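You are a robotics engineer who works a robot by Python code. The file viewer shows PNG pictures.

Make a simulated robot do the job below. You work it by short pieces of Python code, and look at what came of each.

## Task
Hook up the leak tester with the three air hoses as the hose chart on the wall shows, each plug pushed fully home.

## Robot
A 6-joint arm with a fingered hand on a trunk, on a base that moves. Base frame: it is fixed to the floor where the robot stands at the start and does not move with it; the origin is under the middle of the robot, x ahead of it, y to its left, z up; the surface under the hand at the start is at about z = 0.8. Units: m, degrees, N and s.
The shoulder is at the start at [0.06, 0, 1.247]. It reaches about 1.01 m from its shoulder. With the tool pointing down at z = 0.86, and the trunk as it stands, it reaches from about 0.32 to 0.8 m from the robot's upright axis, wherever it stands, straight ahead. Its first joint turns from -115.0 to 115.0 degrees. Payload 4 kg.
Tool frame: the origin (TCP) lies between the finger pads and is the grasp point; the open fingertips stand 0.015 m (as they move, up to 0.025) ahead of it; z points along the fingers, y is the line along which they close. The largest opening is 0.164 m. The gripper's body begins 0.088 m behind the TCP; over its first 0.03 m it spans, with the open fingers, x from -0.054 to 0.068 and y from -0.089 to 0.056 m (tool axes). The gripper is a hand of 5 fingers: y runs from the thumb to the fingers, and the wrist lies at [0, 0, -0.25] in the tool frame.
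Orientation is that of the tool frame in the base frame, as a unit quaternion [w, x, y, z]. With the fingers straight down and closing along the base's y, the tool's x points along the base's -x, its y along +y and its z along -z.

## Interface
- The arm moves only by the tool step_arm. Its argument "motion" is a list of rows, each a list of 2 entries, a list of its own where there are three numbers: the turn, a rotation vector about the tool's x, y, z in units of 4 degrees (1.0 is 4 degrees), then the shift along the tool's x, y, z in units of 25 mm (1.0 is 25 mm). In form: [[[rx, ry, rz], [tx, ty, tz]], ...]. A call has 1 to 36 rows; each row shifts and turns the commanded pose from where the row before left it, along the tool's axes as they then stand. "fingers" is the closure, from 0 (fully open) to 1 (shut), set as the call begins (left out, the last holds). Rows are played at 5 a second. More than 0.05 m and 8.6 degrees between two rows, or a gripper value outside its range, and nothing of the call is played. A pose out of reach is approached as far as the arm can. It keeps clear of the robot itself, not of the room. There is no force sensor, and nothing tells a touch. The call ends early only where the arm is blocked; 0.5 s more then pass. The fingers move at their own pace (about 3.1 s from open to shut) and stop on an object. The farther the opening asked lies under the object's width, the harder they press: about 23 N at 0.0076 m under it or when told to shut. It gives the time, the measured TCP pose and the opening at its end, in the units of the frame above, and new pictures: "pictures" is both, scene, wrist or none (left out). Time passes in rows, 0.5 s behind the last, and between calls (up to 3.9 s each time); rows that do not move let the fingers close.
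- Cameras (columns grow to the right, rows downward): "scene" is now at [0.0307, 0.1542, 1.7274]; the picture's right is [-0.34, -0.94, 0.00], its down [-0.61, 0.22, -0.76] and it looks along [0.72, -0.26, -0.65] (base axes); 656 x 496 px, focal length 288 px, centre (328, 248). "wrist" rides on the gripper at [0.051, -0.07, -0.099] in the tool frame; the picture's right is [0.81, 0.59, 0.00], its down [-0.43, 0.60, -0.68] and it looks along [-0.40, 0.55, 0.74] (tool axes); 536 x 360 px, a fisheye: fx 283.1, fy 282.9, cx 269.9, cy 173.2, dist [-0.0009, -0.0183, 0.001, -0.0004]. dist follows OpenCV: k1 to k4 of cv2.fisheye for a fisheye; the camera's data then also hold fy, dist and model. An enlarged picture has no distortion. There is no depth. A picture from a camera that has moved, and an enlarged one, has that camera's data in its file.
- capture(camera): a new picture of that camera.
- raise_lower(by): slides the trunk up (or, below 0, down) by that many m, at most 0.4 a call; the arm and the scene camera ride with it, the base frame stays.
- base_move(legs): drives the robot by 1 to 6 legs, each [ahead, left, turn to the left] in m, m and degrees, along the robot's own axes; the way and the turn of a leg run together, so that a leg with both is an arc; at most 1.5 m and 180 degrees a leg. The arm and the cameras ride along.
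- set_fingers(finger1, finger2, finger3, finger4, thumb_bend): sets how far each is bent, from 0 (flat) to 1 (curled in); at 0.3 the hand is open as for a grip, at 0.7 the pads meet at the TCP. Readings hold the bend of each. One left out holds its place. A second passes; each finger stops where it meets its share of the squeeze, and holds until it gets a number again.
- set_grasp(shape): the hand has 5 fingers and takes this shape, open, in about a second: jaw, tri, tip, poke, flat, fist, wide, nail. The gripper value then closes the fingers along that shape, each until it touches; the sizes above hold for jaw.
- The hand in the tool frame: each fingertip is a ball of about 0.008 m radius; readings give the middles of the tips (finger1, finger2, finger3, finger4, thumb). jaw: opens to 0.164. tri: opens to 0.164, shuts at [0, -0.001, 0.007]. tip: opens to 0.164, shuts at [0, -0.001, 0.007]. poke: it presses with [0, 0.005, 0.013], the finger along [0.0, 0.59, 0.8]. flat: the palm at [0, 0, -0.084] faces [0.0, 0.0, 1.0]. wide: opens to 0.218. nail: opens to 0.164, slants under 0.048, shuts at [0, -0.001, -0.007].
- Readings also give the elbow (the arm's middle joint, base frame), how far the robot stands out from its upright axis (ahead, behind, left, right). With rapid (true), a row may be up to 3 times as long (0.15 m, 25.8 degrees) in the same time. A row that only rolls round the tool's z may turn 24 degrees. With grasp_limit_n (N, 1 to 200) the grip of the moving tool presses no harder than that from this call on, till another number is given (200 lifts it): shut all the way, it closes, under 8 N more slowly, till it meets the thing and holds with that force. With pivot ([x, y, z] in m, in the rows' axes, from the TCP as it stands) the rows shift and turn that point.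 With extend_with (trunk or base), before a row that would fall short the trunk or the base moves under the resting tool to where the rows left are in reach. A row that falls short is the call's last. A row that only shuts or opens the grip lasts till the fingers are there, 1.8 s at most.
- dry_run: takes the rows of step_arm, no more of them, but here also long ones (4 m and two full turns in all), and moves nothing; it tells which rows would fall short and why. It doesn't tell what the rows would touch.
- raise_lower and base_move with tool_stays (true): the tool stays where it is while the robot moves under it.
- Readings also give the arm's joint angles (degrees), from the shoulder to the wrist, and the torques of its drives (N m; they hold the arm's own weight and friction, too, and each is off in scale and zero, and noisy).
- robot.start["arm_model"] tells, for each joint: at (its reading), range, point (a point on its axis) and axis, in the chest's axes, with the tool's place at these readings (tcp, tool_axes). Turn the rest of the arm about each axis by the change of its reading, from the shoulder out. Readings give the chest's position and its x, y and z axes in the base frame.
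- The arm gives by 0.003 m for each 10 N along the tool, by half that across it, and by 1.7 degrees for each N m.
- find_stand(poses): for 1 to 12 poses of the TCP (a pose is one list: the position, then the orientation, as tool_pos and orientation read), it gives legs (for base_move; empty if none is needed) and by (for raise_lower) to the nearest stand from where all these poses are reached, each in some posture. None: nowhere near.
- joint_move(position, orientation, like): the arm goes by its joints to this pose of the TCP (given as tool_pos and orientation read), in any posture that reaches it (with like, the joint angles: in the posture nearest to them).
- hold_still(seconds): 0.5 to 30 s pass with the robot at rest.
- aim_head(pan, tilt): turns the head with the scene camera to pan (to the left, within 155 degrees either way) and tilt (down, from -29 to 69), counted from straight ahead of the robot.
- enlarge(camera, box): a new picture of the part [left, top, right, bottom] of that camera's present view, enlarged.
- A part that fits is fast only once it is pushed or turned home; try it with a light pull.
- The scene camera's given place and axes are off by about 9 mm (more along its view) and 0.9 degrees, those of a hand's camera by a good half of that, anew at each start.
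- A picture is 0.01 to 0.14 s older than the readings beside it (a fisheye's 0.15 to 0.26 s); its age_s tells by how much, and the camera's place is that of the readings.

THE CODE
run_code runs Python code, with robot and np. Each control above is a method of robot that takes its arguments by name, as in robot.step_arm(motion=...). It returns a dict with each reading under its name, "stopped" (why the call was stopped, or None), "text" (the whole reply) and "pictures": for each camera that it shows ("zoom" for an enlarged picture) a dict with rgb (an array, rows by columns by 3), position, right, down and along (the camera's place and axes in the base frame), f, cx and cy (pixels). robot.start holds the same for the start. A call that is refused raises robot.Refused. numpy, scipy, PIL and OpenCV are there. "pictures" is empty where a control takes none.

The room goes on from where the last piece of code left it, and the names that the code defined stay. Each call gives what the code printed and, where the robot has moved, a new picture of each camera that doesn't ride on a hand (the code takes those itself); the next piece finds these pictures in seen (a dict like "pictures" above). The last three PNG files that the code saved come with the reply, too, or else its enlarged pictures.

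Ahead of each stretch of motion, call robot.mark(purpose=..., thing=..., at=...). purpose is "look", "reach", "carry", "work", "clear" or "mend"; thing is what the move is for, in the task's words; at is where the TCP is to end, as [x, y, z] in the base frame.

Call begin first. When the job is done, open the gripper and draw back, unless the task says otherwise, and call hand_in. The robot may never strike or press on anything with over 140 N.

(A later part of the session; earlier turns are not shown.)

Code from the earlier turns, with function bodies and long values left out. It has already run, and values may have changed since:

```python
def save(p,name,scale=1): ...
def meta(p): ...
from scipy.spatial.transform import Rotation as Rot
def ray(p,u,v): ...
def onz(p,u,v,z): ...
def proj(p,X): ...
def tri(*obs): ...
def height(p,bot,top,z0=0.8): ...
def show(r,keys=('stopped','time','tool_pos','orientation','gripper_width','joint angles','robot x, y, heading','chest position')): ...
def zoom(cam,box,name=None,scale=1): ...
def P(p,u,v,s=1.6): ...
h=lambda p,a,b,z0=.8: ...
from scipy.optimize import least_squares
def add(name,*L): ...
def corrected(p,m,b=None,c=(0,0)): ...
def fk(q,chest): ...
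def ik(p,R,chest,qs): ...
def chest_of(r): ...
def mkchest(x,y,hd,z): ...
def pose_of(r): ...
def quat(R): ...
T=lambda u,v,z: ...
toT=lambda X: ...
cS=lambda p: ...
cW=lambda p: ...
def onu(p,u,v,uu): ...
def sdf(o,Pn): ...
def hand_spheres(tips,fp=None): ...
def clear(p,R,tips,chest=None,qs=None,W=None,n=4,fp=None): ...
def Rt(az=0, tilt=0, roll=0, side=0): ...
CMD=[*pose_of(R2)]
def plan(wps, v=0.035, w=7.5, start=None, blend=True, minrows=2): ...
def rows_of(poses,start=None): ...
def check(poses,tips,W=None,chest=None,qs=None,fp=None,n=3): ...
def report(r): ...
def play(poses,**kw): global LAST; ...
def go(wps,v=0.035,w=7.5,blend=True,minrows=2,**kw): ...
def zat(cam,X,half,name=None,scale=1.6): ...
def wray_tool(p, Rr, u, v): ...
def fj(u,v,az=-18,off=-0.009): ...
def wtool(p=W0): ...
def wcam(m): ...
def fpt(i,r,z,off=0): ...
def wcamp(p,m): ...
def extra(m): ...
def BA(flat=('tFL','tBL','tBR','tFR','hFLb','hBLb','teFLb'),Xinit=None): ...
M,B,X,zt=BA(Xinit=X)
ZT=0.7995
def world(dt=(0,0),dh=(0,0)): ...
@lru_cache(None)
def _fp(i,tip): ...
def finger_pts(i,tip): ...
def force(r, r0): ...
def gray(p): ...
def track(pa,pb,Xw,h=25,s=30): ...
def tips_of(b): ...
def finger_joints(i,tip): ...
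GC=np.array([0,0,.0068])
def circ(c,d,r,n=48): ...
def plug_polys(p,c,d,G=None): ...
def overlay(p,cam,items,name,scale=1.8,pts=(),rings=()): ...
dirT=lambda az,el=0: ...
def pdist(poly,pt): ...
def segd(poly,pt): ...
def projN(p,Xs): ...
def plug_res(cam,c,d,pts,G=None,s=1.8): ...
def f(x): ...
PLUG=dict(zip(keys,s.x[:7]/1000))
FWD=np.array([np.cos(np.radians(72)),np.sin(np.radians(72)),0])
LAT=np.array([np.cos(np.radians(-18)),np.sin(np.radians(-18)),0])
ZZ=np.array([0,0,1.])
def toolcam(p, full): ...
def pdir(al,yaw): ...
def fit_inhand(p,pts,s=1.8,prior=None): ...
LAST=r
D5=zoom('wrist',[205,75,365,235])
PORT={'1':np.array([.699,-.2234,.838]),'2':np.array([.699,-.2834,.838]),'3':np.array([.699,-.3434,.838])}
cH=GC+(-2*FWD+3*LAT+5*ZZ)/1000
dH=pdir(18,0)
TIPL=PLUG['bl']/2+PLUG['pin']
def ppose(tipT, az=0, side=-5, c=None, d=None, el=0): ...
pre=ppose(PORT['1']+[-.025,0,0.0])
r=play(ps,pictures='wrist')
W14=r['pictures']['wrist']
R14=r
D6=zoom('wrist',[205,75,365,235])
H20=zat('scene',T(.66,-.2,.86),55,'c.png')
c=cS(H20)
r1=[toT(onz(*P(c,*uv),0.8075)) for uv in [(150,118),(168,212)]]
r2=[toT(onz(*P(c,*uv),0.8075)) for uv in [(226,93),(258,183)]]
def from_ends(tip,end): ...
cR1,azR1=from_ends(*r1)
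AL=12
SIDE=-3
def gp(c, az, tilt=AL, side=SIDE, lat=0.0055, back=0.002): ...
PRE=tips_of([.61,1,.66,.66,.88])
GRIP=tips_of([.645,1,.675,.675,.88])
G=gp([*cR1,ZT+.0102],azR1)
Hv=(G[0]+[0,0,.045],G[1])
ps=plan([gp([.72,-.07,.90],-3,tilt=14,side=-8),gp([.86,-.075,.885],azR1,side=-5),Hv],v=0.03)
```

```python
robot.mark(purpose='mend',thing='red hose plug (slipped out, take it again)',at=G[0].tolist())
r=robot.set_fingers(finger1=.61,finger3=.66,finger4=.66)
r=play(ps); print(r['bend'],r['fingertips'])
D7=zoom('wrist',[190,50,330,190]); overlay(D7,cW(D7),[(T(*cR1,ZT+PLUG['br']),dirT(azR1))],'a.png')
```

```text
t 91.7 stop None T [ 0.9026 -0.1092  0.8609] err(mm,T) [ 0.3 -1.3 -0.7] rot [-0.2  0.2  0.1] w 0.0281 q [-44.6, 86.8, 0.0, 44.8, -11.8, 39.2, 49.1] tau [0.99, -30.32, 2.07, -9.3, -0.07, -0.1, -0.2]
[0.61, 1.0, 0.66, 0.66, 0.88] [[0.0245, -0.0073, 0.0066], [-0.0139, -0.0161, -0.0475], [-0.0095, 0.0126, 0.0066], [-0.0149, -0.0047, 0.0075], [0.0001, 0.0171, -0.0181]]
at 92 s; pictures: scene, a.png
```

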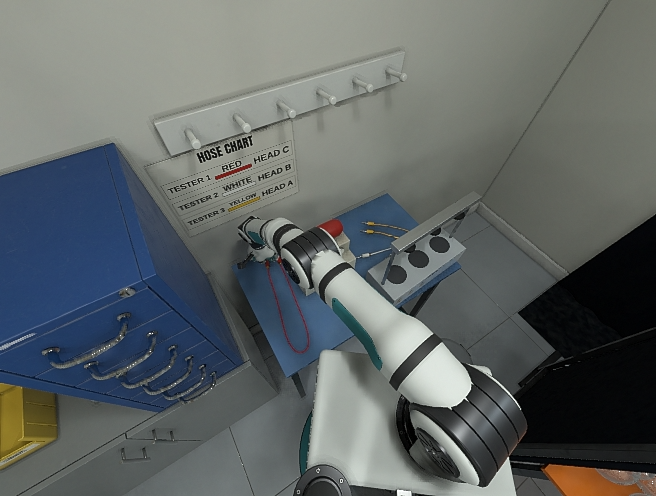

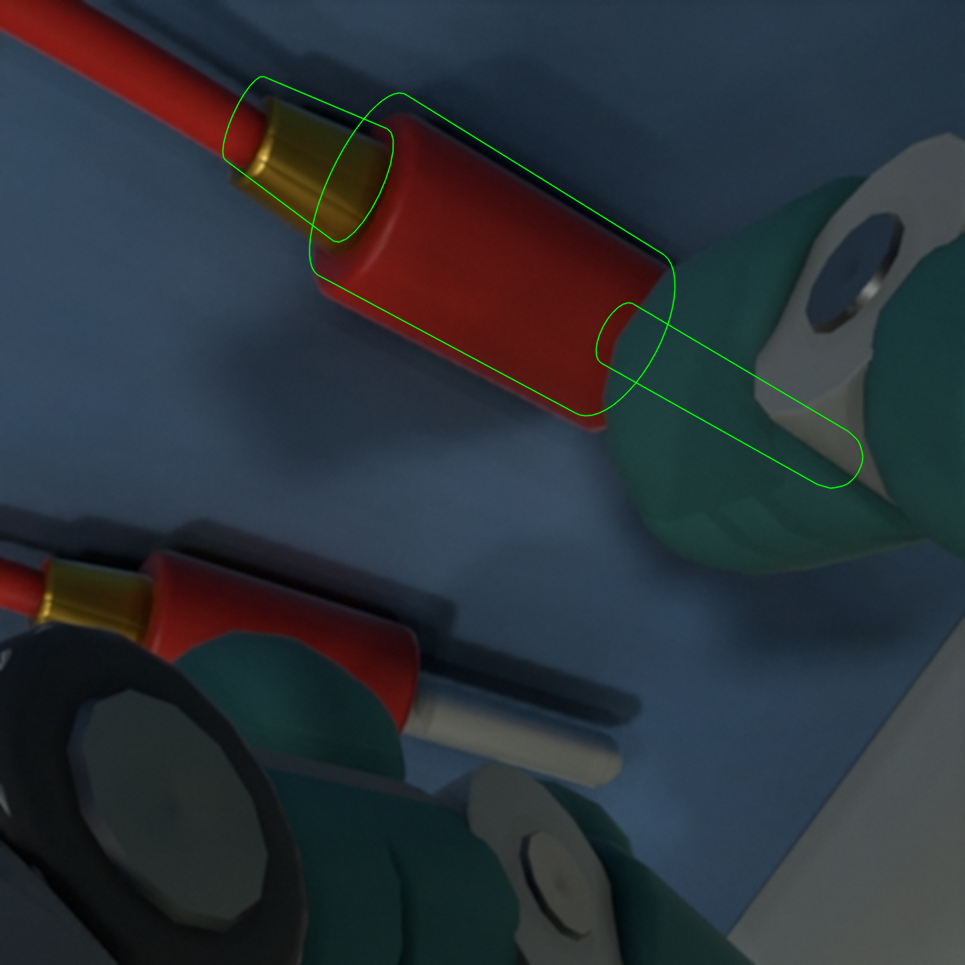

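```python
def cmdcam(p):
    q=wcamp(p,M['wrist']); P_,R=CMD
    q.update(position=P_+R@q['position'],right=R@q['right'],down=R@q['down'],along=R@q['along']); return q
def numjac(f,n,h=.05): return lambda x:np.array([(np.array(f(x+e*h))-np.array(f(x-e*h)))/(2*h) for e in np.eye(n)]).T
def fit_table(p,pts,c0,az0,s=1.8,cam=None):
    cam=cam or cmdcam(p); f=lambda x: plug_res(cam,T(x[0]/1000,x[1]/1000,ZT+PLUG['br']),dirT(x[2]),pts,s=s)
    sol=least_squares(f,[c0[0]*1000,c0[1]*1000,az0],jac=numjac(f,3),loss='soft_l1'); print('table fit',sol.x.round(1),'maxres',np.abs(sol.fun).max().round(1))
    return sol.x[:2]/1000,sol.x[2]
cR1,azR1=fit_table(D7,dict(bar=[(408,113),(530,185),(665,267),(590,430),(450,360),(322,292)],fer=[(270,99),(231,178),(370,140),(320,243)]),cR1,azR1)
G=gp([*cR1,ZT+.0102],azR1)
r=go([(G[0]+[0,0,.004],G[1])],v=0.014); R15=r
D8=zoom('wrist',[205,75,365,235]); overlay(D8,cmdcam(D8),[(T(*cR1,ZT+PLUG['br']),dirT(azR1))],'a.png')
```

```text
table fit [ 907.7 -103.   -15.8] maxres 0.9
t 93.2 stop None T [ 0.9042 -0.1089  0.8208] err(mm,T) [ 1.2 -1.8  0.2] rot [-0.2  0.2 -0.2] w 0.0274 q [-44.7, 95.5, 0.0, 34.0, -11.3, 41.2, 48.5] tau [1.19, -30.3, 2.17, -9.49, -0.02, -0.13, -0.2]
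at 93 s; pictures: scene, a.png
```

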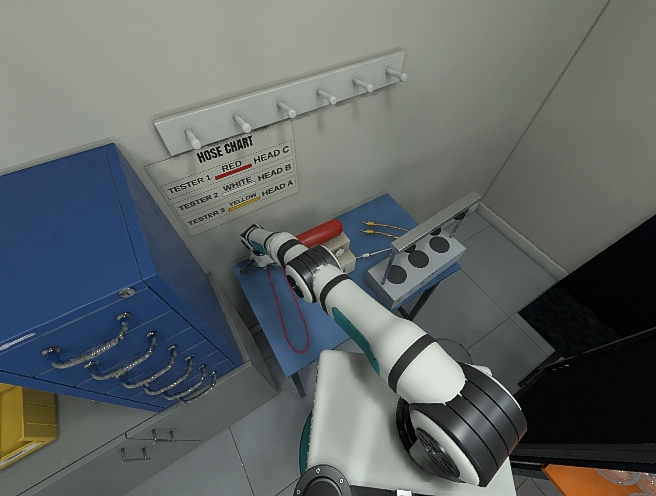

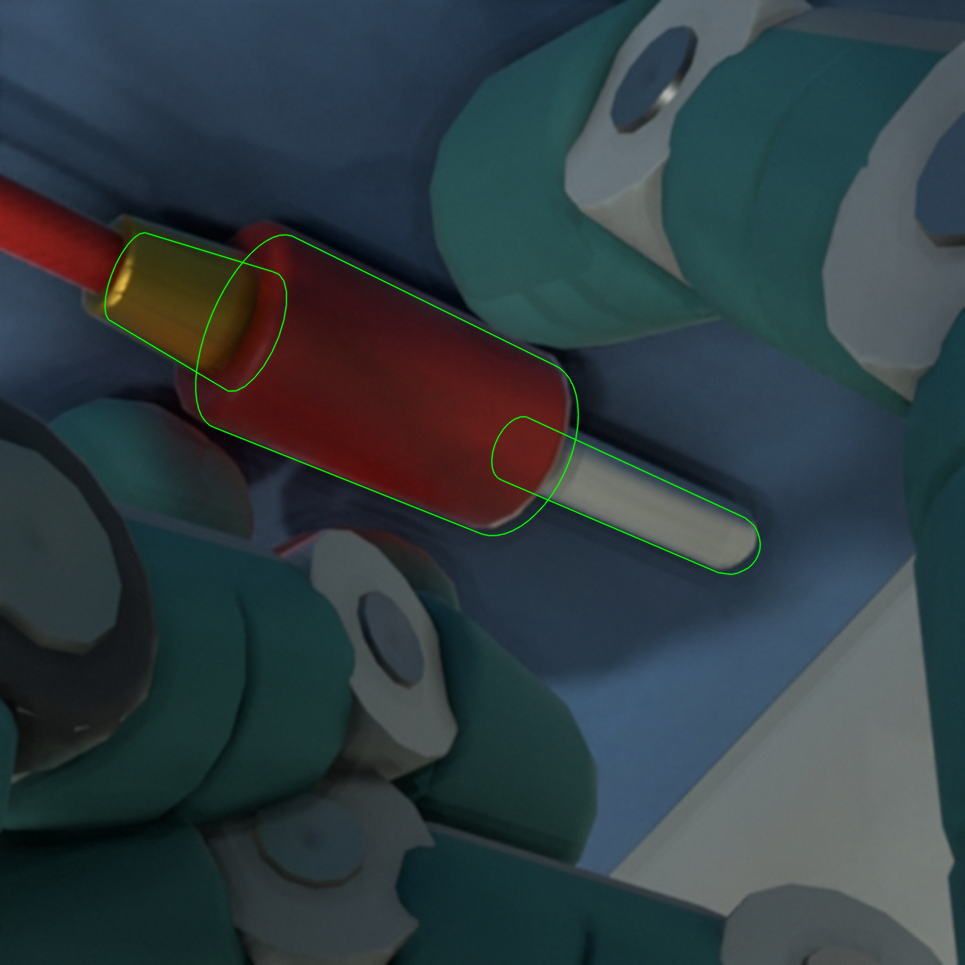

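```python
c,d,cam=fit_inhand(D8,dict(bar=[(265,221),(400,283),(540,349),(570,400),(535,492),(485,528),(340,470),(200,414),(177,380),(235,240)],pin=[(590,445),(680,486),(745,520),(757,540),(725,569),(640,535),(560,502)],fer=[(122,215),(83,300),(230,250),(195,365)]))
def tipsabove(c,tips): return [round(float((CMD[1]@(np.array(t)-c))[2]*1000),1) for t in tips]
h=tipsabove(c,r['fingertips']); print('tips above plug axis',h, 'axial',((c-GC)@d*1000).round(1))
dz=(min(h[0],h[3])-1.9)/1000; print(dz)
robot.mark(purpose='reach',thing='red hose plug',at=(CMD[0]-[0,0,dz]).tolist())
r=go([(CMD[0]-[0,0,dz]-dirT(azR1)*.0005,CMD[1])],v=0.005); print(force(r,R15))
r=robot.set_fingers(finger1=.662,finger3=.68,finger4=.68); print(r['bend'],r['fingertips']); report(r); print(force(r,R15)); LAST=r
D9=zoom('wrist',[205,75,365,235]); save(D9,'a.png',1.8)
```

```text
fwd,left,out(mm),alpha,yaw [-1.2  6.5  5.9 10.9  0.3] sd [0.2 0.3 0.5 0.5 0.3] maxres 1.8
tips above plug axis [5.4, 56.9, 9.1, 4.5, 33.1] axial -0.1
0.0026
t 94.1 stop None T [ 0.9036 -0.1084  0.8185] err(mm,T) [ 1.  -1.5  0.5] rot [-0.1  0.1 -0.2] w 0.028 q [-44.7, 95.7, 0.0, 33.9, -11.3, 40.9, 48.6] tau [1.83, -28.4, 1.98, -8.91, 0.08, 0.09, -0.32]
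[-0.3 -0.6 -2. ]
[0.64, 1.0, 0.67, 0.67, 0.87] [[0.0196, -0.007, 0.0069], [-0.0128, -0.016, -0.048], [-0.0083, 0.0109, 0.0061], [-0.0135, -0.0038, 0.0063], [-0.0003, 0.0171, -0.0176]]
t 95.4 stop None T [ 0.9041 -0.1083  0.8184] err(mm,T) [ 1.5 -1.3  0.4] rot [ 0.1  0.2 -0.1] w 0.0233 q [-44.7, 96.0, 0.0, 33.4, -11.2, 41.2, 48.5] tau [1.71, -28.03, 2.07, -8.83, -0.1, 0.07, -0.24]
[-0.1 -0.8 -2.5]
at 95 s; pictures: scene, a.png
```

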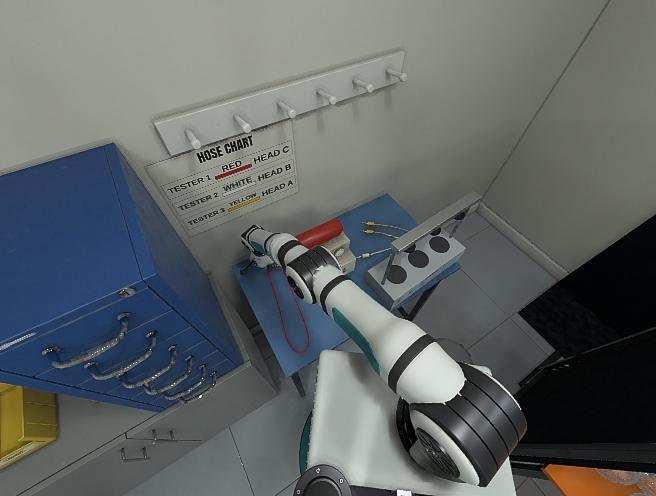

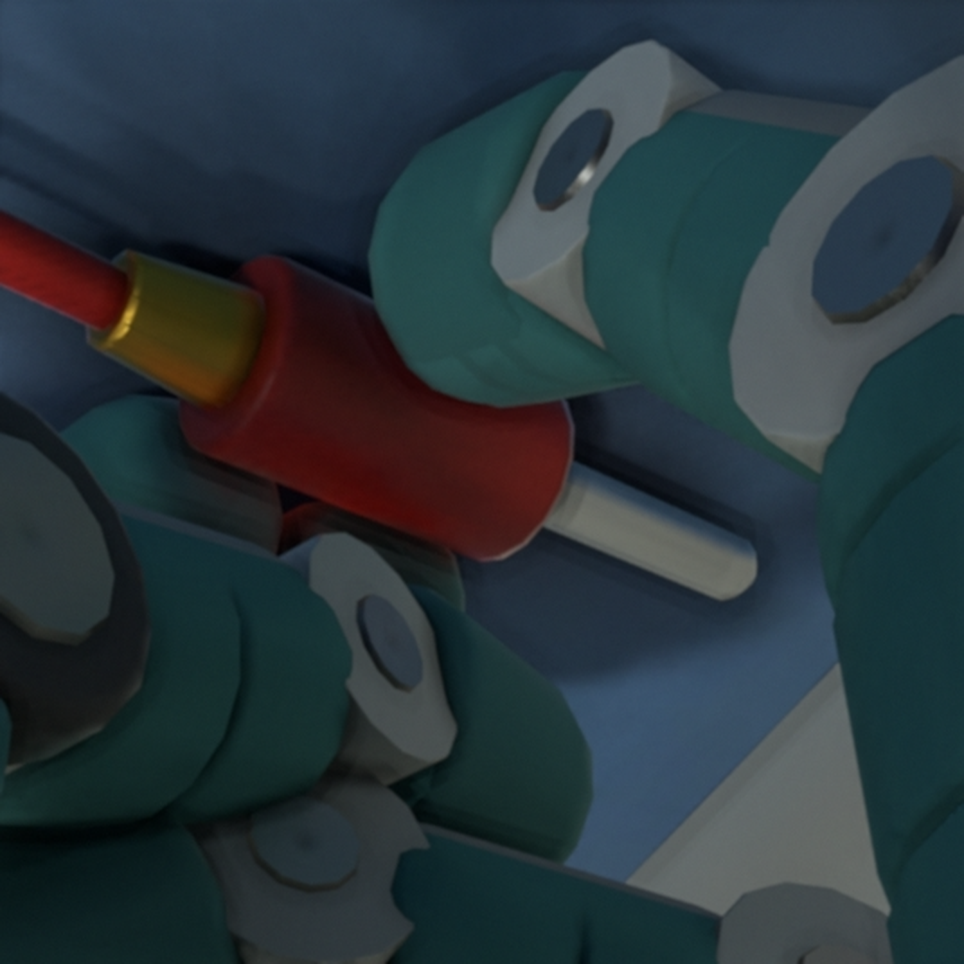

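```python
robot.mark(purpose='carry',thing='red hose plug to tester port 1',at=pre[0].tolist())
r=go([(CMD[0]+[0,0,.025],CMD[1])],v=0.008); print(r['fingertips'])
D10=zoom('wrist',[205,75,365,235]); save(D10,'a.png',1.8)
```

```text
t 96.9 stop None T [ 0.902  -0.1086  0.8427] err(mm,T) [-0.5 -1.7 -0.3] rot [-0.2  0.2 -0.3] w 0.0237 q [-44.8, 90.3, 0.0, 40.7, -11.7, 39.6, 49.1] tau [1.27, -29.38, 1.97, -9.91, 0.1, 0.06, -0.29]
[[0.0155, -0.0068, 0.0064], [-0.0135, -0.0164, -0.0485], [-0.0066, 0.0095, 0.0069], [-0.0114, -0.0039, 0.0069], [-0.0002, 0.017, -0.0192]]
at 97 s; pictures: scene, a.png
```

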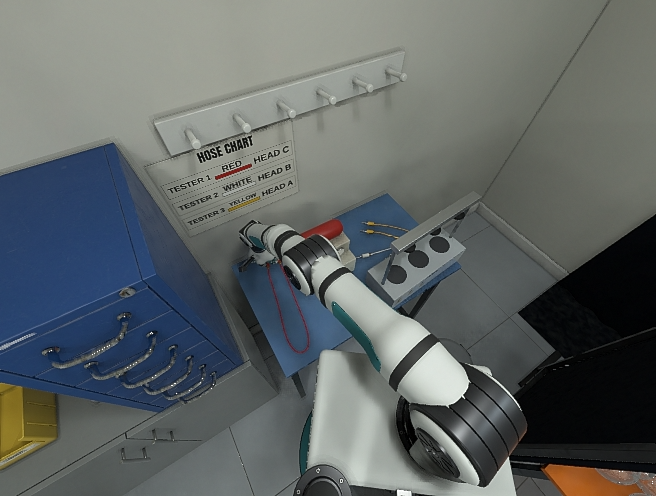

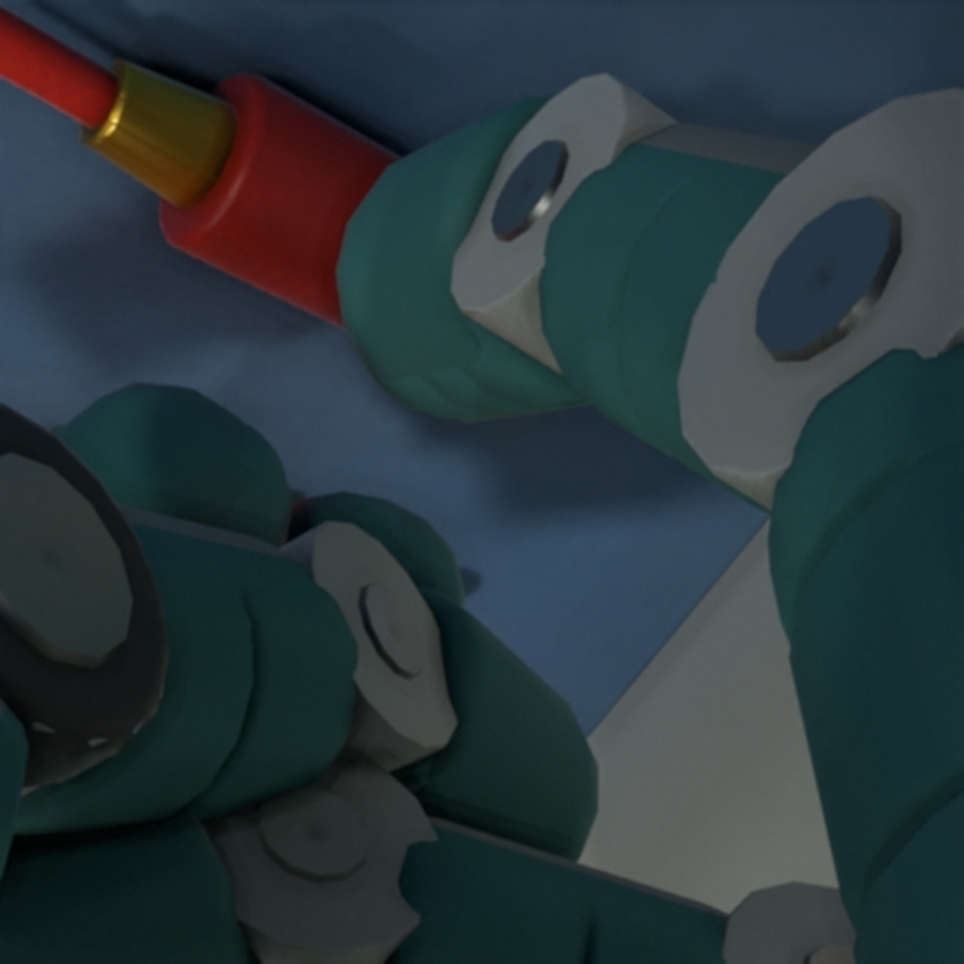

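```python
cR1,azR1=fit_table(D10,dict(bar=[(245,74),(320,113),(395,155),(338,325),(250,283),(170,242),(161,215)],fer=[(120,61),(83,142),(215,97),(175,205)]),cR1,azR1)
robot.mark(purpose='mend',thing='red hose plug (take it again)',at=G[0].tolist())
r=robot.set_fingers(finger1=.60,finger3=.675,finger4=.675)
zlast=CMD[0][2]-.025
G=gp([*cR1,ZT+.0102],azR1,side=-2.5,lat=.007,back=.001); G[0][2]=zlast
r=go([G],v=0.009); print(r['fingertips'],force(r,R15))
D8=zoom('wrist',[205,75,365,235]); save(D8,'a.png',1.8)
r=robot.set_fingers(finger1=.68); print(r['bend'],r['fingertips']); report(r); print(force(r,R15)); LAST=r
D9=zoom('wrist',[205,75,365,235]); save(D9,'b.png',1.8)
```

```text
table fit [ 906.2 -104.5  -16.8] maxres 1.0
t 99.7 stop None T [ 0.9026 -0.1113  0.8173] err(mm,T) [ 0.6 -1.1 -0.7] rot [-0.2  0.2  0.5] w 0.0295 q [-44.4, 95.4, 0.0, 34.6, -10.9, 40.5, 48.5] tau [1.71, -28.93, 2.15, -9.54, 0.11, 0.04, -0.31]
[[0.0262, -0.0078, 0.0075], [-0.0134, -0.0164, -0.0484], [-0.0081, 0.0111, 0.0072], [-0.013, -0.0046, 0.0072], [0.0001, 0.017, -0.0183]] [-0.2 -0.4 -1. ]
[0.63, 1.0, 0.67, 0.67, 0.86] [[0.0209, -0.0071, 0.0069], [-0.0142, -0.0155, -0.0483], [-0.0081, 0.0111, 0.0072], [-0.0131, -0.0046, 0.0076], [0.0001, 0.017, -0.0183]]
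t 101.0 stop None T [ 0.9026 -0.1113  0.8174] err(mm,T) [ 0.6 -1.1 -0.6] rot [-0.   0.3 -0.3] w 0.0257 q [-44.3, 95.4, 0.0, 34.5, -10.8, 40.7, 48.9] tau [1.66, -27.95, 2.01, -8.92, -0.06, 0.06, -0.27]
[-0.  -0.7 -2.6]
at 101 s; pictures: scene, a.png, b.png
```

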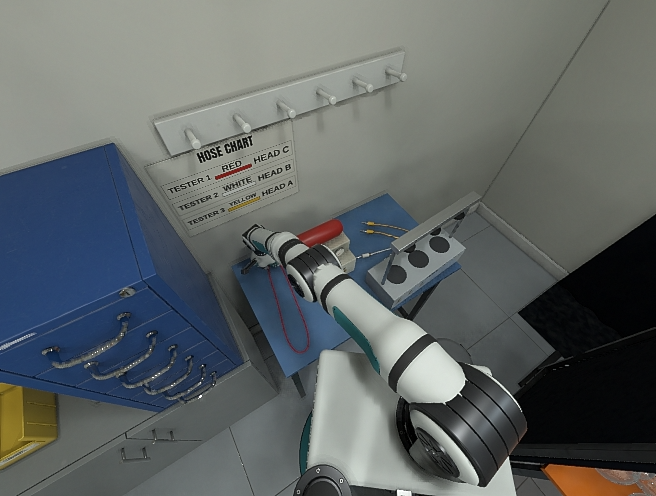

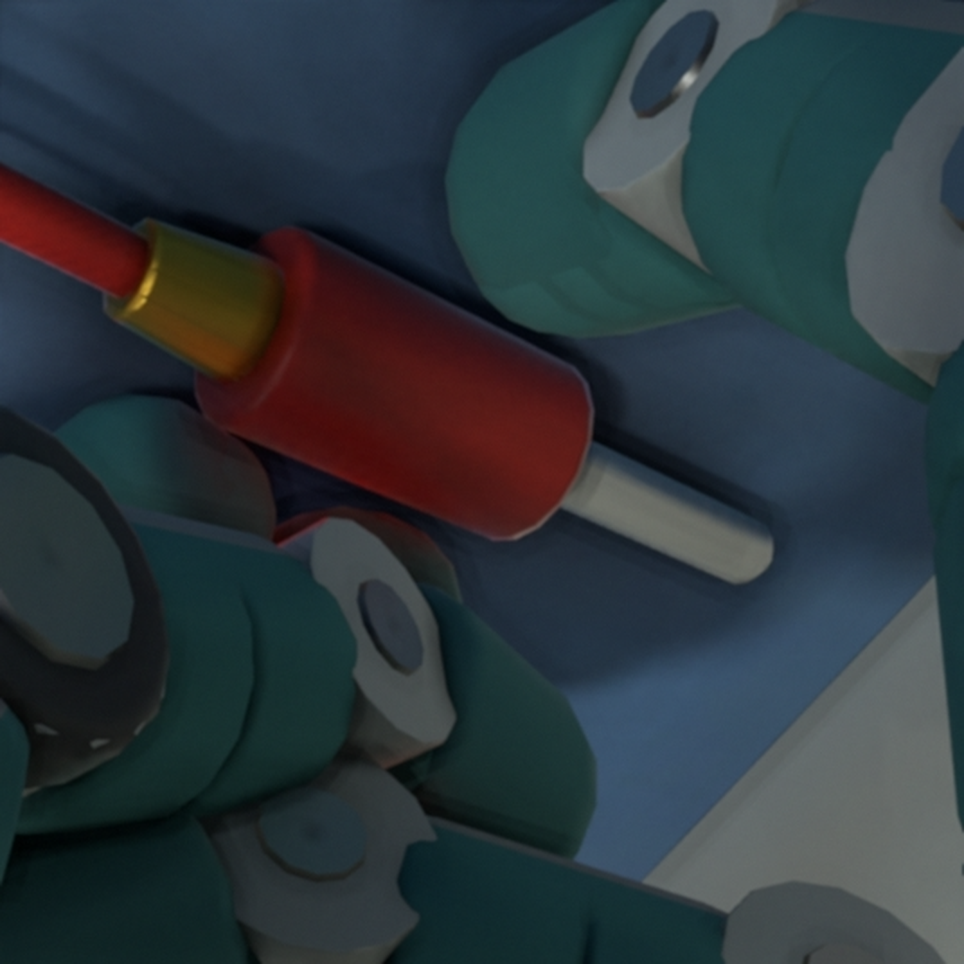

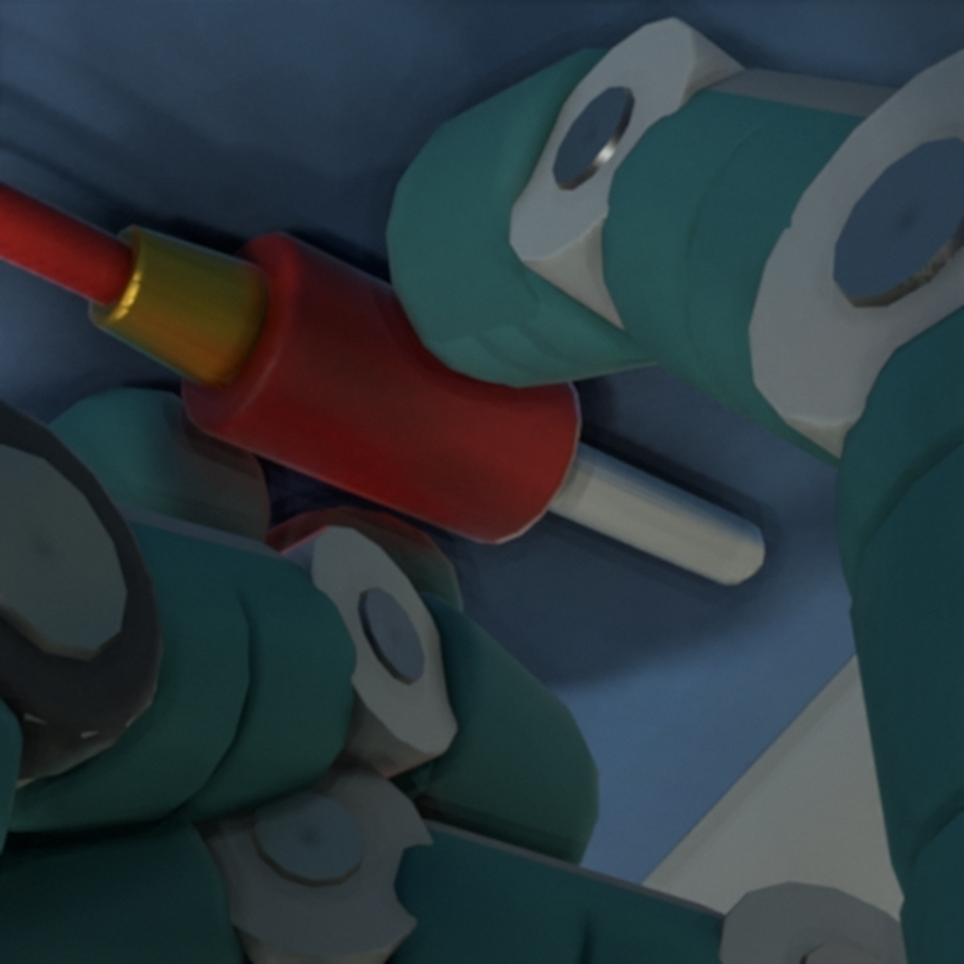

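```python
r=robot.hold_still(seconds=1.0); print(r['bend'],r['fingertips']); report(r); LAST=r; print(r['text'][-300:])
D9=zoom('wrist',[205,75,365,235]); save(D9,'b.png',1.8)
```

```text
[0.63, 1.0, 0.67, 0.67, 0.86] [[0.0209, -0.0071, 0.0069], [-0.0142, -0.0155, -0.0483], [-0.0081, 0.0111, 0.0072], [-0.0131, -0.0046, 0.0076], [0.0001, 0.017, -0.0183]]
t 102.0 stop None T [ 0.9025 -0.1113  0.8174] err(mm,T) [ 0.5 -1.1 -0.6] rot [-0.   0.3 -0.3] w 0.0258 q [-44.3, 95.4, 0.0, 34.5, -10.8, 40.7, 48.9] tau [1.67, -28.08, 2.03, -8.77, -0.08, 0.09, -0.25]
 1.2929]
trunk travel left (down, up): [-0.894, 0.096]
robot x, y, heading: [0.143, -0.1124, -29.9]
stands out: [0.647, 0.346, 0.553, 0.315]
chest position: [0.149, -0.1085, 1.3663]
chest axes: [[0.8674, -0.4975, -0.0015], [0.4975, 0.8674, -0.0028], [0.0027, 0.0016, 1.0]]
head pan, tilt: [4.9, 54.9]
at 102 s; pictures: scene, b.png
```

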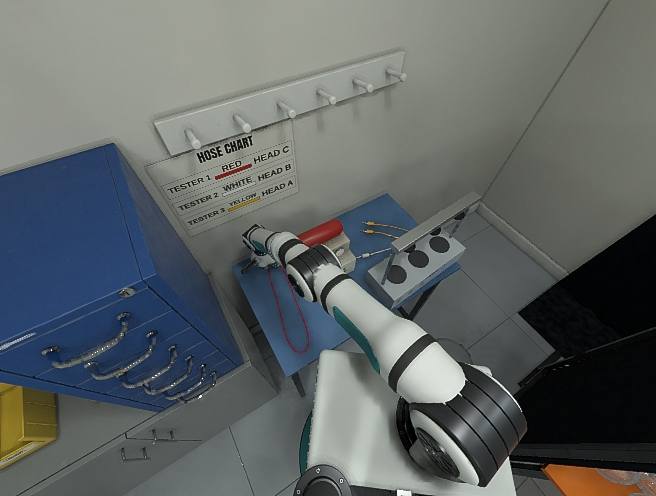

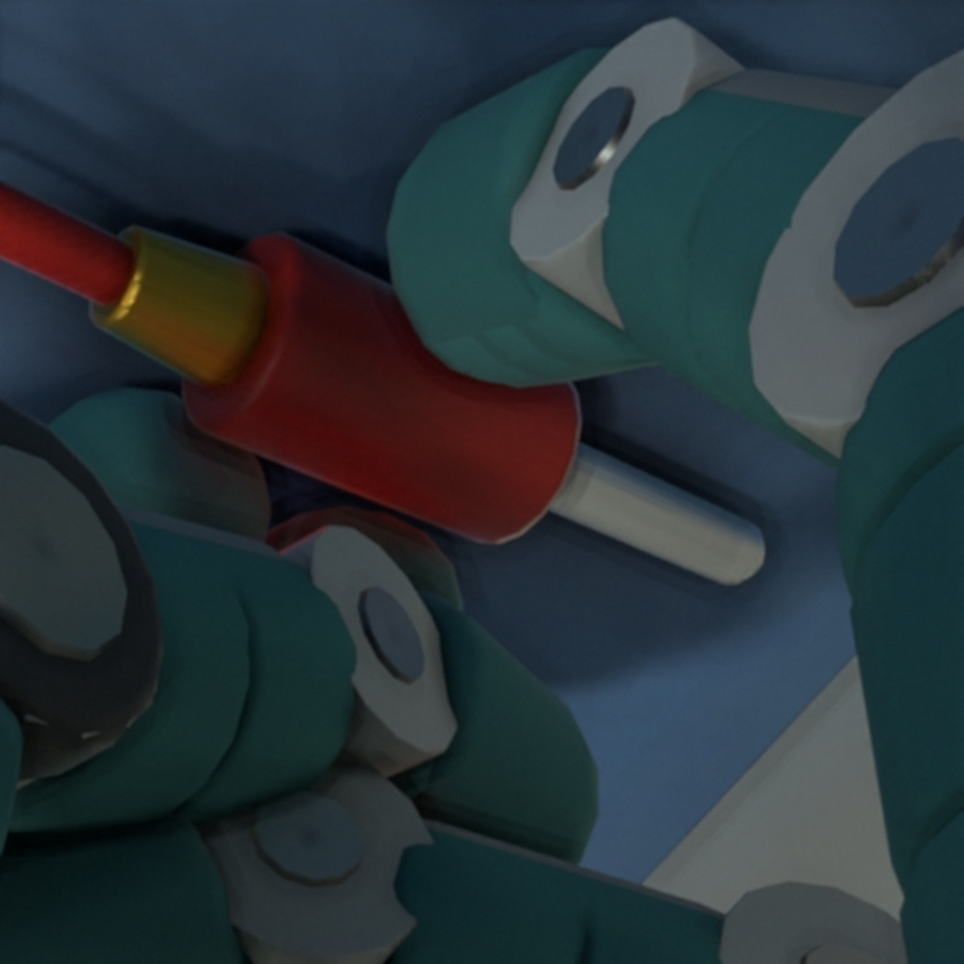

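```python
r=robot.set_fingers(finger1=.668,finger3=.70,finger4=.695); print(r['bend'],r['fingertips']); report(r); print(force(r,R15)); LAST=r
D9=zoom('wrist',[205,75,365,235]); save(D9,'b.png',1.8)
```

```text
[0.64, 1.0, 0.69, 0.68, 0.87] [[0.0181, -0.0056, 0.0078], [-0.0142, -0.0155, -0.0483], [-0.0056, 0.0074, 0.0078], [-0.0114, -0.003, 0.0063], [0.0001, 0.017, -0.0183]]
t 103.3 stop None T [ 0.9037 -0.1114  0.8176] err(mm,T) [ 1.8 -1.3 -0.4] rot [-0.2  0.2 -0.2] w 0.024 q [-44.3, 95.4, 0.0, 34.5, -10.9, 40.7, 49.0] tau [0.92, -26.75, 1.96, -8.42, 0.06, 0.14, -0.22]
[-0.3  0.2 -3.9]
at 103 s; pictures: scene, b.png
```

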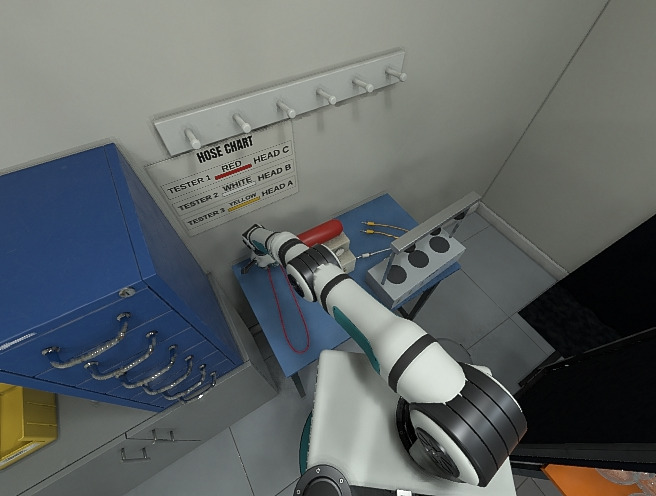

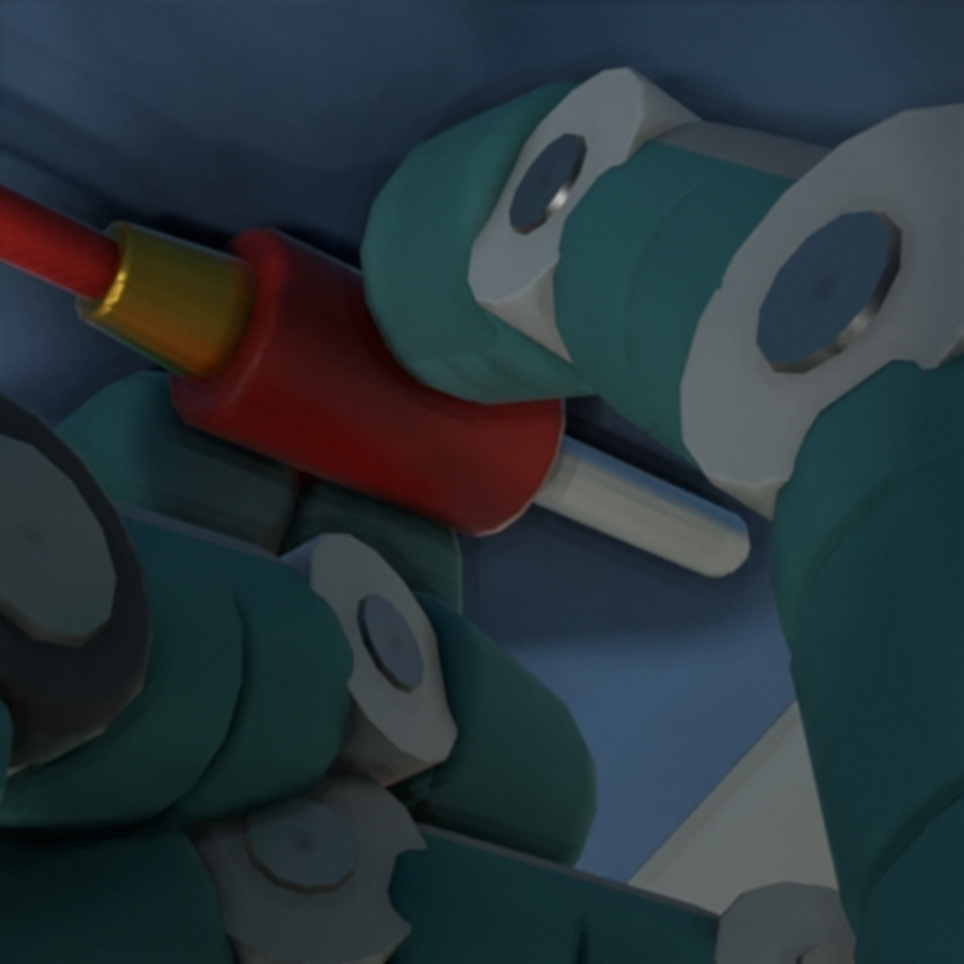

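```python
robot.mark(purpose='carry',thing='red hose plug to tester port 1',at=pre[0].tolist())
r=go([(CMD[0]+[0,0,.02],CMD[1])],v=0.006); print(r['fingertips'])
D10=zoom('wrist',[205,75,365,235]); save(D10,'a.png',1.8)
```

```text
t 104.7 stop None T [ 0.9028 -0.1107  0.8368] err(mm,T) [ 0.9 -0.5 -1.2] rot [-0.2  0.2 -0.1] w 0.0229 q [-44.4, 91.1, 0.0, 39.9, -11.2, 39.6, 49.4] tau [1.16, -29.54, 1.98, -9.81, 0.09, 0.03, -0.24]
[[0.0165, -0.0046, 0.0071], [-0.0142, -0.0155, -0.0483], [-0.0058, 0.0095, 0.0071], [-0.0108, -0.0035, 0.0077], [0.0003, 0.0169, -0.019]]
at 105 s; pictures: scene, a.png
```

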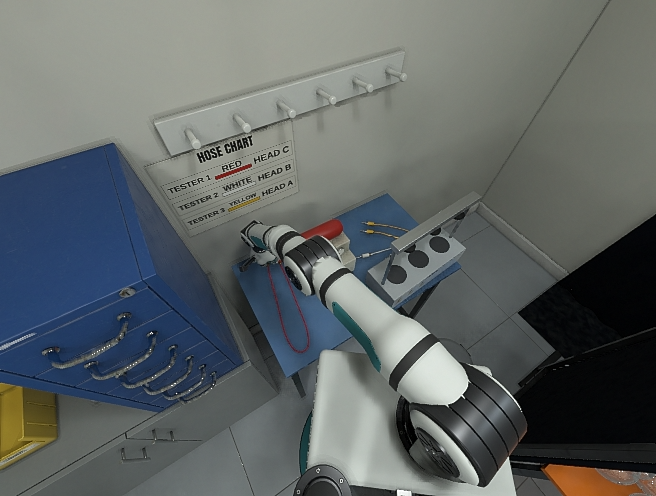

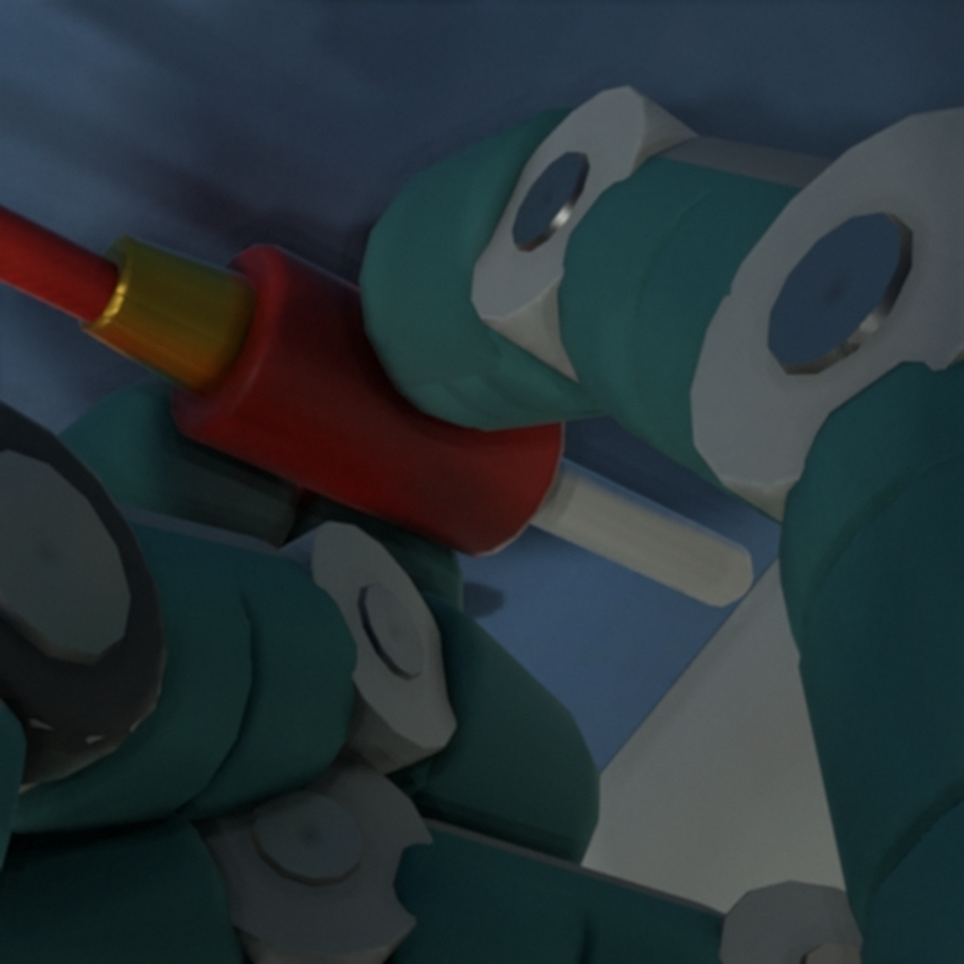

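```python
cH,dH,cam=fit_inhand(D10,dict(bar=[(270,244),(320,266),(355,287),(565,430),(530,520),(478,555),(400,525),(290,482),(190,438),(173,405),(230,265)],pin=[(575,464),(660,503),(735,542),(753,570),(722,606),(640,575),(545,530)],fer=[(125,237),(83,325),(230,270),(190,388)]))
print(tipsabove(cH,LAST['fingertips']))
GRIP=tips_of([.655,1,.685,.685,.88])
def ppose(tipT,az=0,side=0,c=None,d=None,el=0):
    c=cH if c is None else c; d=dH if d is None else d
    R0=Rt(az=az,tilt=AL,side=side,roll=108); a=R0@d; b=dirT(az,el)
    ax=np.cross(a,b); n=np.linalg.norm(ax); R=(Rot.from_rotvec(ax/n*np.arctan2(n,a@b)).as_matrix() if n>1e-9 else np.eye(3))@R0
    return (T(*tipT)-R@(c+d*TIPL),R)
def jplan(wps,seeds,v=0.03,w=7.5,dq=9):
    # joint-space spline through the IK solutions of the waypoints, returned as tool poses
    ch=chest_of(LAST); qa,e=ik(*CMD,ch,LAST['joint angles']); Q=[qa]
    for (p,R),s in zip(wps,seeds):
        q,e=ik(p,R,ch,s if s is not None else Q[-1]); assert e<2e-4,(e,q); Q.append(q)
    Q=np.array(Q); print(Q.round(0))
    t=np.linspace(0,len(Q)-1,60*(len(Q)-1)+1); F=np.array([np.interp(t,np.arange(len(Q)),Q[:,k]) for k in range(7)]).T
    for _ in range(2):
        Fs=F.copy()
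        for i in range(len(F)): k=min(12,i,len(F)-1-i); Fs[i]=F[i-k:i+k+1].mean(0)
        F=Fs
    PS=[fk(q,ch)[:2] for q in F]
    d=[max(np.linalg.norm(b[0]-a[0])/v,np.degrees(Rot.from_matrix(b[1]@a[1].T).magnitude())/w,np.abs(y-x).max()/dq,1e-6) for a,b,x,y in zip(PS,PS[1:],F,F[1:])]
    S=np.r_[0,np.cumsum(d)]; tot=S[-1]; ramp=min(2,tot/2); n=int(np.ceil(tot+ramp))
    tt=np.linspace(0,1,n*20+1); a=min(.5,max(ramp,1)/n); vel=np.minimum(1,np.minimum(tt,1-tt)/a); s=np.r_[0,np.cumsum((vel[1:]+vel[:-1])/2)]; s=s/s[-1]*tot
    QQ=np.array([np.interp(s[20::20],S,F[:,k]) for k in range(7)]).T
    out=[fk(q,ch)[:2] for q in QQ]; out[-1]=(np.array(wps[-1][0]),wps[-1][1])
    return out,QQ
def jcheck(ps,QQ,tips,W=None,n=5,skip=0):
    worst={}
    for i,((p,R),q) in enumerate(zip(ps,QQ)):
        if i<skip: continue
        for k,dv in clear(p,R,tips,chest_of(LAST),q,W,n=6)[2]:
            if k not in worst or dv<worst[k][0]: worst[k]=(dv,i)
    print(len(ps),'rows',sorted(worst.items(),key=lambda kv:kv[1])[:n]); 
    t=robot.dry_run(motion=rows_of(ps[:36]))['text'].split('\n')[0]; print(t); return t.startswith('every') and min(v[0] for v in worst.values())>2
pre=ppose(PORT['1']+[-.02,0,0.0],side=0)
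ps,QQ=jplan([gp([.84,-.09,.885],-12),gp([.69,-.09,.90],-4),ppose([.655,-.17,.87]),pre],[None,[-50,60,0,105,-15,5,30],[-40,60,0,120,5,-12,0],None],v=0.025)
ok=jcheck(ps,QQ,GRIP); print(QQ[:,4:].round(0).tolist()); print([toT(p).round(3).tolist() for p,R in ps[::2]])
```

```text
fwd,left,out(mm),alpha,yaw [-0.9  5.5  3.9  9.7 -0.4] sd [0.2 0.3 0.5 0.6 0.3] maxres 2.7
[3.3, 54.5, 5.8, 2.3, 33.0]
[[-44.  91.   0.  40. -11.  39.  49.]
 [-46.  71.   0.  73. -16.  27.  52.]
 [-48.  56.   0. 108. -49.   8.  81.]
 [-36.  57.   0. 118.  -5.  -5.  21.]
 [-29.  63.   0. 110. -30.  -3.  39.]]
20 rows [('f4/table', (26, 0)), ('f1/table', (26, 0)), ('palm/tup', (27, 1)), ('f3/table', (29, 0)), ('f3/tup', (30, 6))]
every row is in reach
[[-11.0, 38.0, 50.0], [-12.0, 36.0, 50.0], [-14.0, 32.0, 51.0], [-15.0, 29.0, 52.0], [-19.0, 25.0, 55.0], [-24.0, 22.0, 59.0], [-30.0, 18.0, 65.0], [-36.0, 15.0, 69.0], [-41.0, 12.0, 73.0], [-44.0, 10.0, 75.0], [-43.0, 7.0, 72.0], [-37.0, 4.0, 64.0], [-30.0, 2.0, 55.0], [-23.0, 0.0, 46.0], [-17.0, -2.0, 37.0], [-11.0, -4.0, 28.0], [-12.0, -4.0, 26.0], [-21.0, -4.0, 32.0], [-28.0, -3.0, 37.0], [-30.0, -3.0, 39.0]]
[[0.899, -0.109, 0.841], [0.872, -0.101, 0.867], [0.829, -0.098, 0.89], [0.78, -0.103, 0.897], [0.731, -0.101, 0.902], [0.681, -0.105, 0.901], [0.65, -0.125, 0.892], [0.629, -0.15, 0.885], [0.619, -0.189, 0.872], [0.633, -0.224, 0.852]]
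at 105 s; pictures: scene
```

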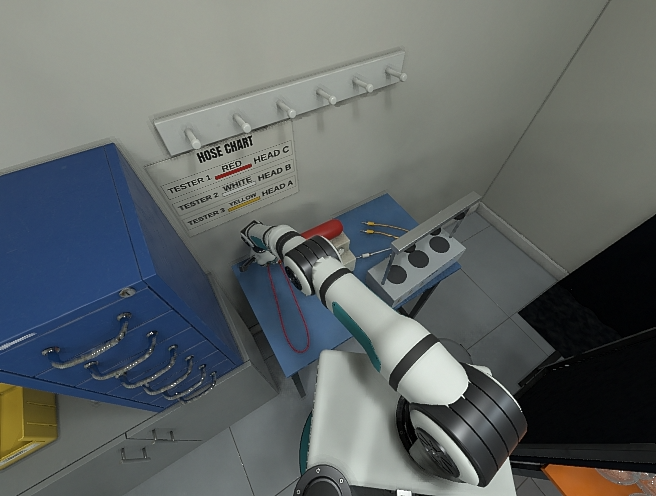

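```python
SD=9
pre=ppose(PORT['1']+[-.02,0,0.0],side=SD)
ps,QQ=jplan([gp([.84,-.09,.885],-12),gp([.69,-.09,.90],-4),ppose([.655,-.17,.875],side=5),pre],[None,[-50,60,0,105,-15,5,30],[-40,60,0,120,-50,-8,60],None],v=0.025)
ok=jcheck(ps,QQ,GRIP); print(QQ[:,4:].round(0).tolist())
print(clear(*ppose(PORT['1']+[.02,0,0],side=SD),GRIP,chest_of(LAST),QQ[-1]))
if ok:
    robot.mark(purpose='carry',thing='red hose plug to tester port 1',at=pre[0].tolist())
    r=play(ps,pictures='wrist'); print(r['fingertips']); W14=r['pictures']['wrist']; save(W14,'a.png',2); R14=r
    D11=zoom('wrist',[205,75,365,235]); overlay(D11,cmdcam(D11),[(CMD[0]+CMD[1]@cH,CMD[1]@dH)],'b.png',rings=[(T(*PORT['1']),dirT(0),.011),(T(*PORT['1']),dirT(0),.0037)])
    H20=zat('scene',T(.66,-.2,.86),70,'c.png')
```

```text
[[-44.  91.   0.  40. -11.  39.  49.]
 [-46.  71.   0.  73. -16.  27.  52.]
 [-48.  56.   0. 108. -49.   8.  81.]
 [-33.  56.   0. 118. -55.  -7.  68.]
 [-24.  64.   0. 108. -91. -11.  96.]]
20 rows [('f4/table', (26, 0)), ('f1/table', (26, 0)), ('palm/tup', (27, 1)), ('f3/table', (29, 0)), ('f3/tlow', (29, 12))]
every row is in reach
[[-11.0, 38.0, 50.0], [-12.0, 36.0, 50.0], [-14.0, 32.0, 51.0], [-15.0, 29.0, 52.0], [-18.0, 26.0, 54.0], [-24.0, 22.0, 59.0], [-30.0, 19.0, 64.0], [-35.0, 16.0, 69.0], [-40.0, 13.0, 73.0], [-45.0, 10.0, 76.0], [-48.0, 7.0, 78.0], [-51.0, 4.0, 77.0], [-52.0, 1.0, 75.0], [-53.0, -3.0, 72.0], [-56.0, -6.0, 71.0], [-65.0, -8.0, 76.0], [-74.0, -9.0, 83.0], [-82.0, -10.0, 89.0], [-89.0, -11.0, 94.0], [-91.0, -11.0, 96.0]]
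(array([ -24.7129,   65.5687,    0.    ,  101.5309, -114.948 ,  -12.1678,
        121.5762]), np.float64(1.4157044529757091e-05), [('f3/tlow', -3), ('f2/tlow', -2), ('f5/tlow', 7), ('f1/tlow', 15)])
t 109.4 stop None T [ 0.6367 -0.2329  0.8479] err(mm,T) [ 2.1 -2.3  0.2] rot [-0.4  0.   0.1] w 0.0232 q [-23.6, 63.5, 0.0, 108.6, -92.6, -10.7, 97.4] tau [1.61, -22.54, 1.99, -3.66, 0.1, -0.05, -0.23]
[[0.0165, -0.0046, 0.0071], [-0.0142, -0.0155, -0.0483], [-0.0058, 0.0095, 0.0071], [-0.0108, -0.0035, 0.0077], [0.0003, 0.0169, -0.019]]
at 109 s; pictures: scene, a.png, b.png, c.png
```

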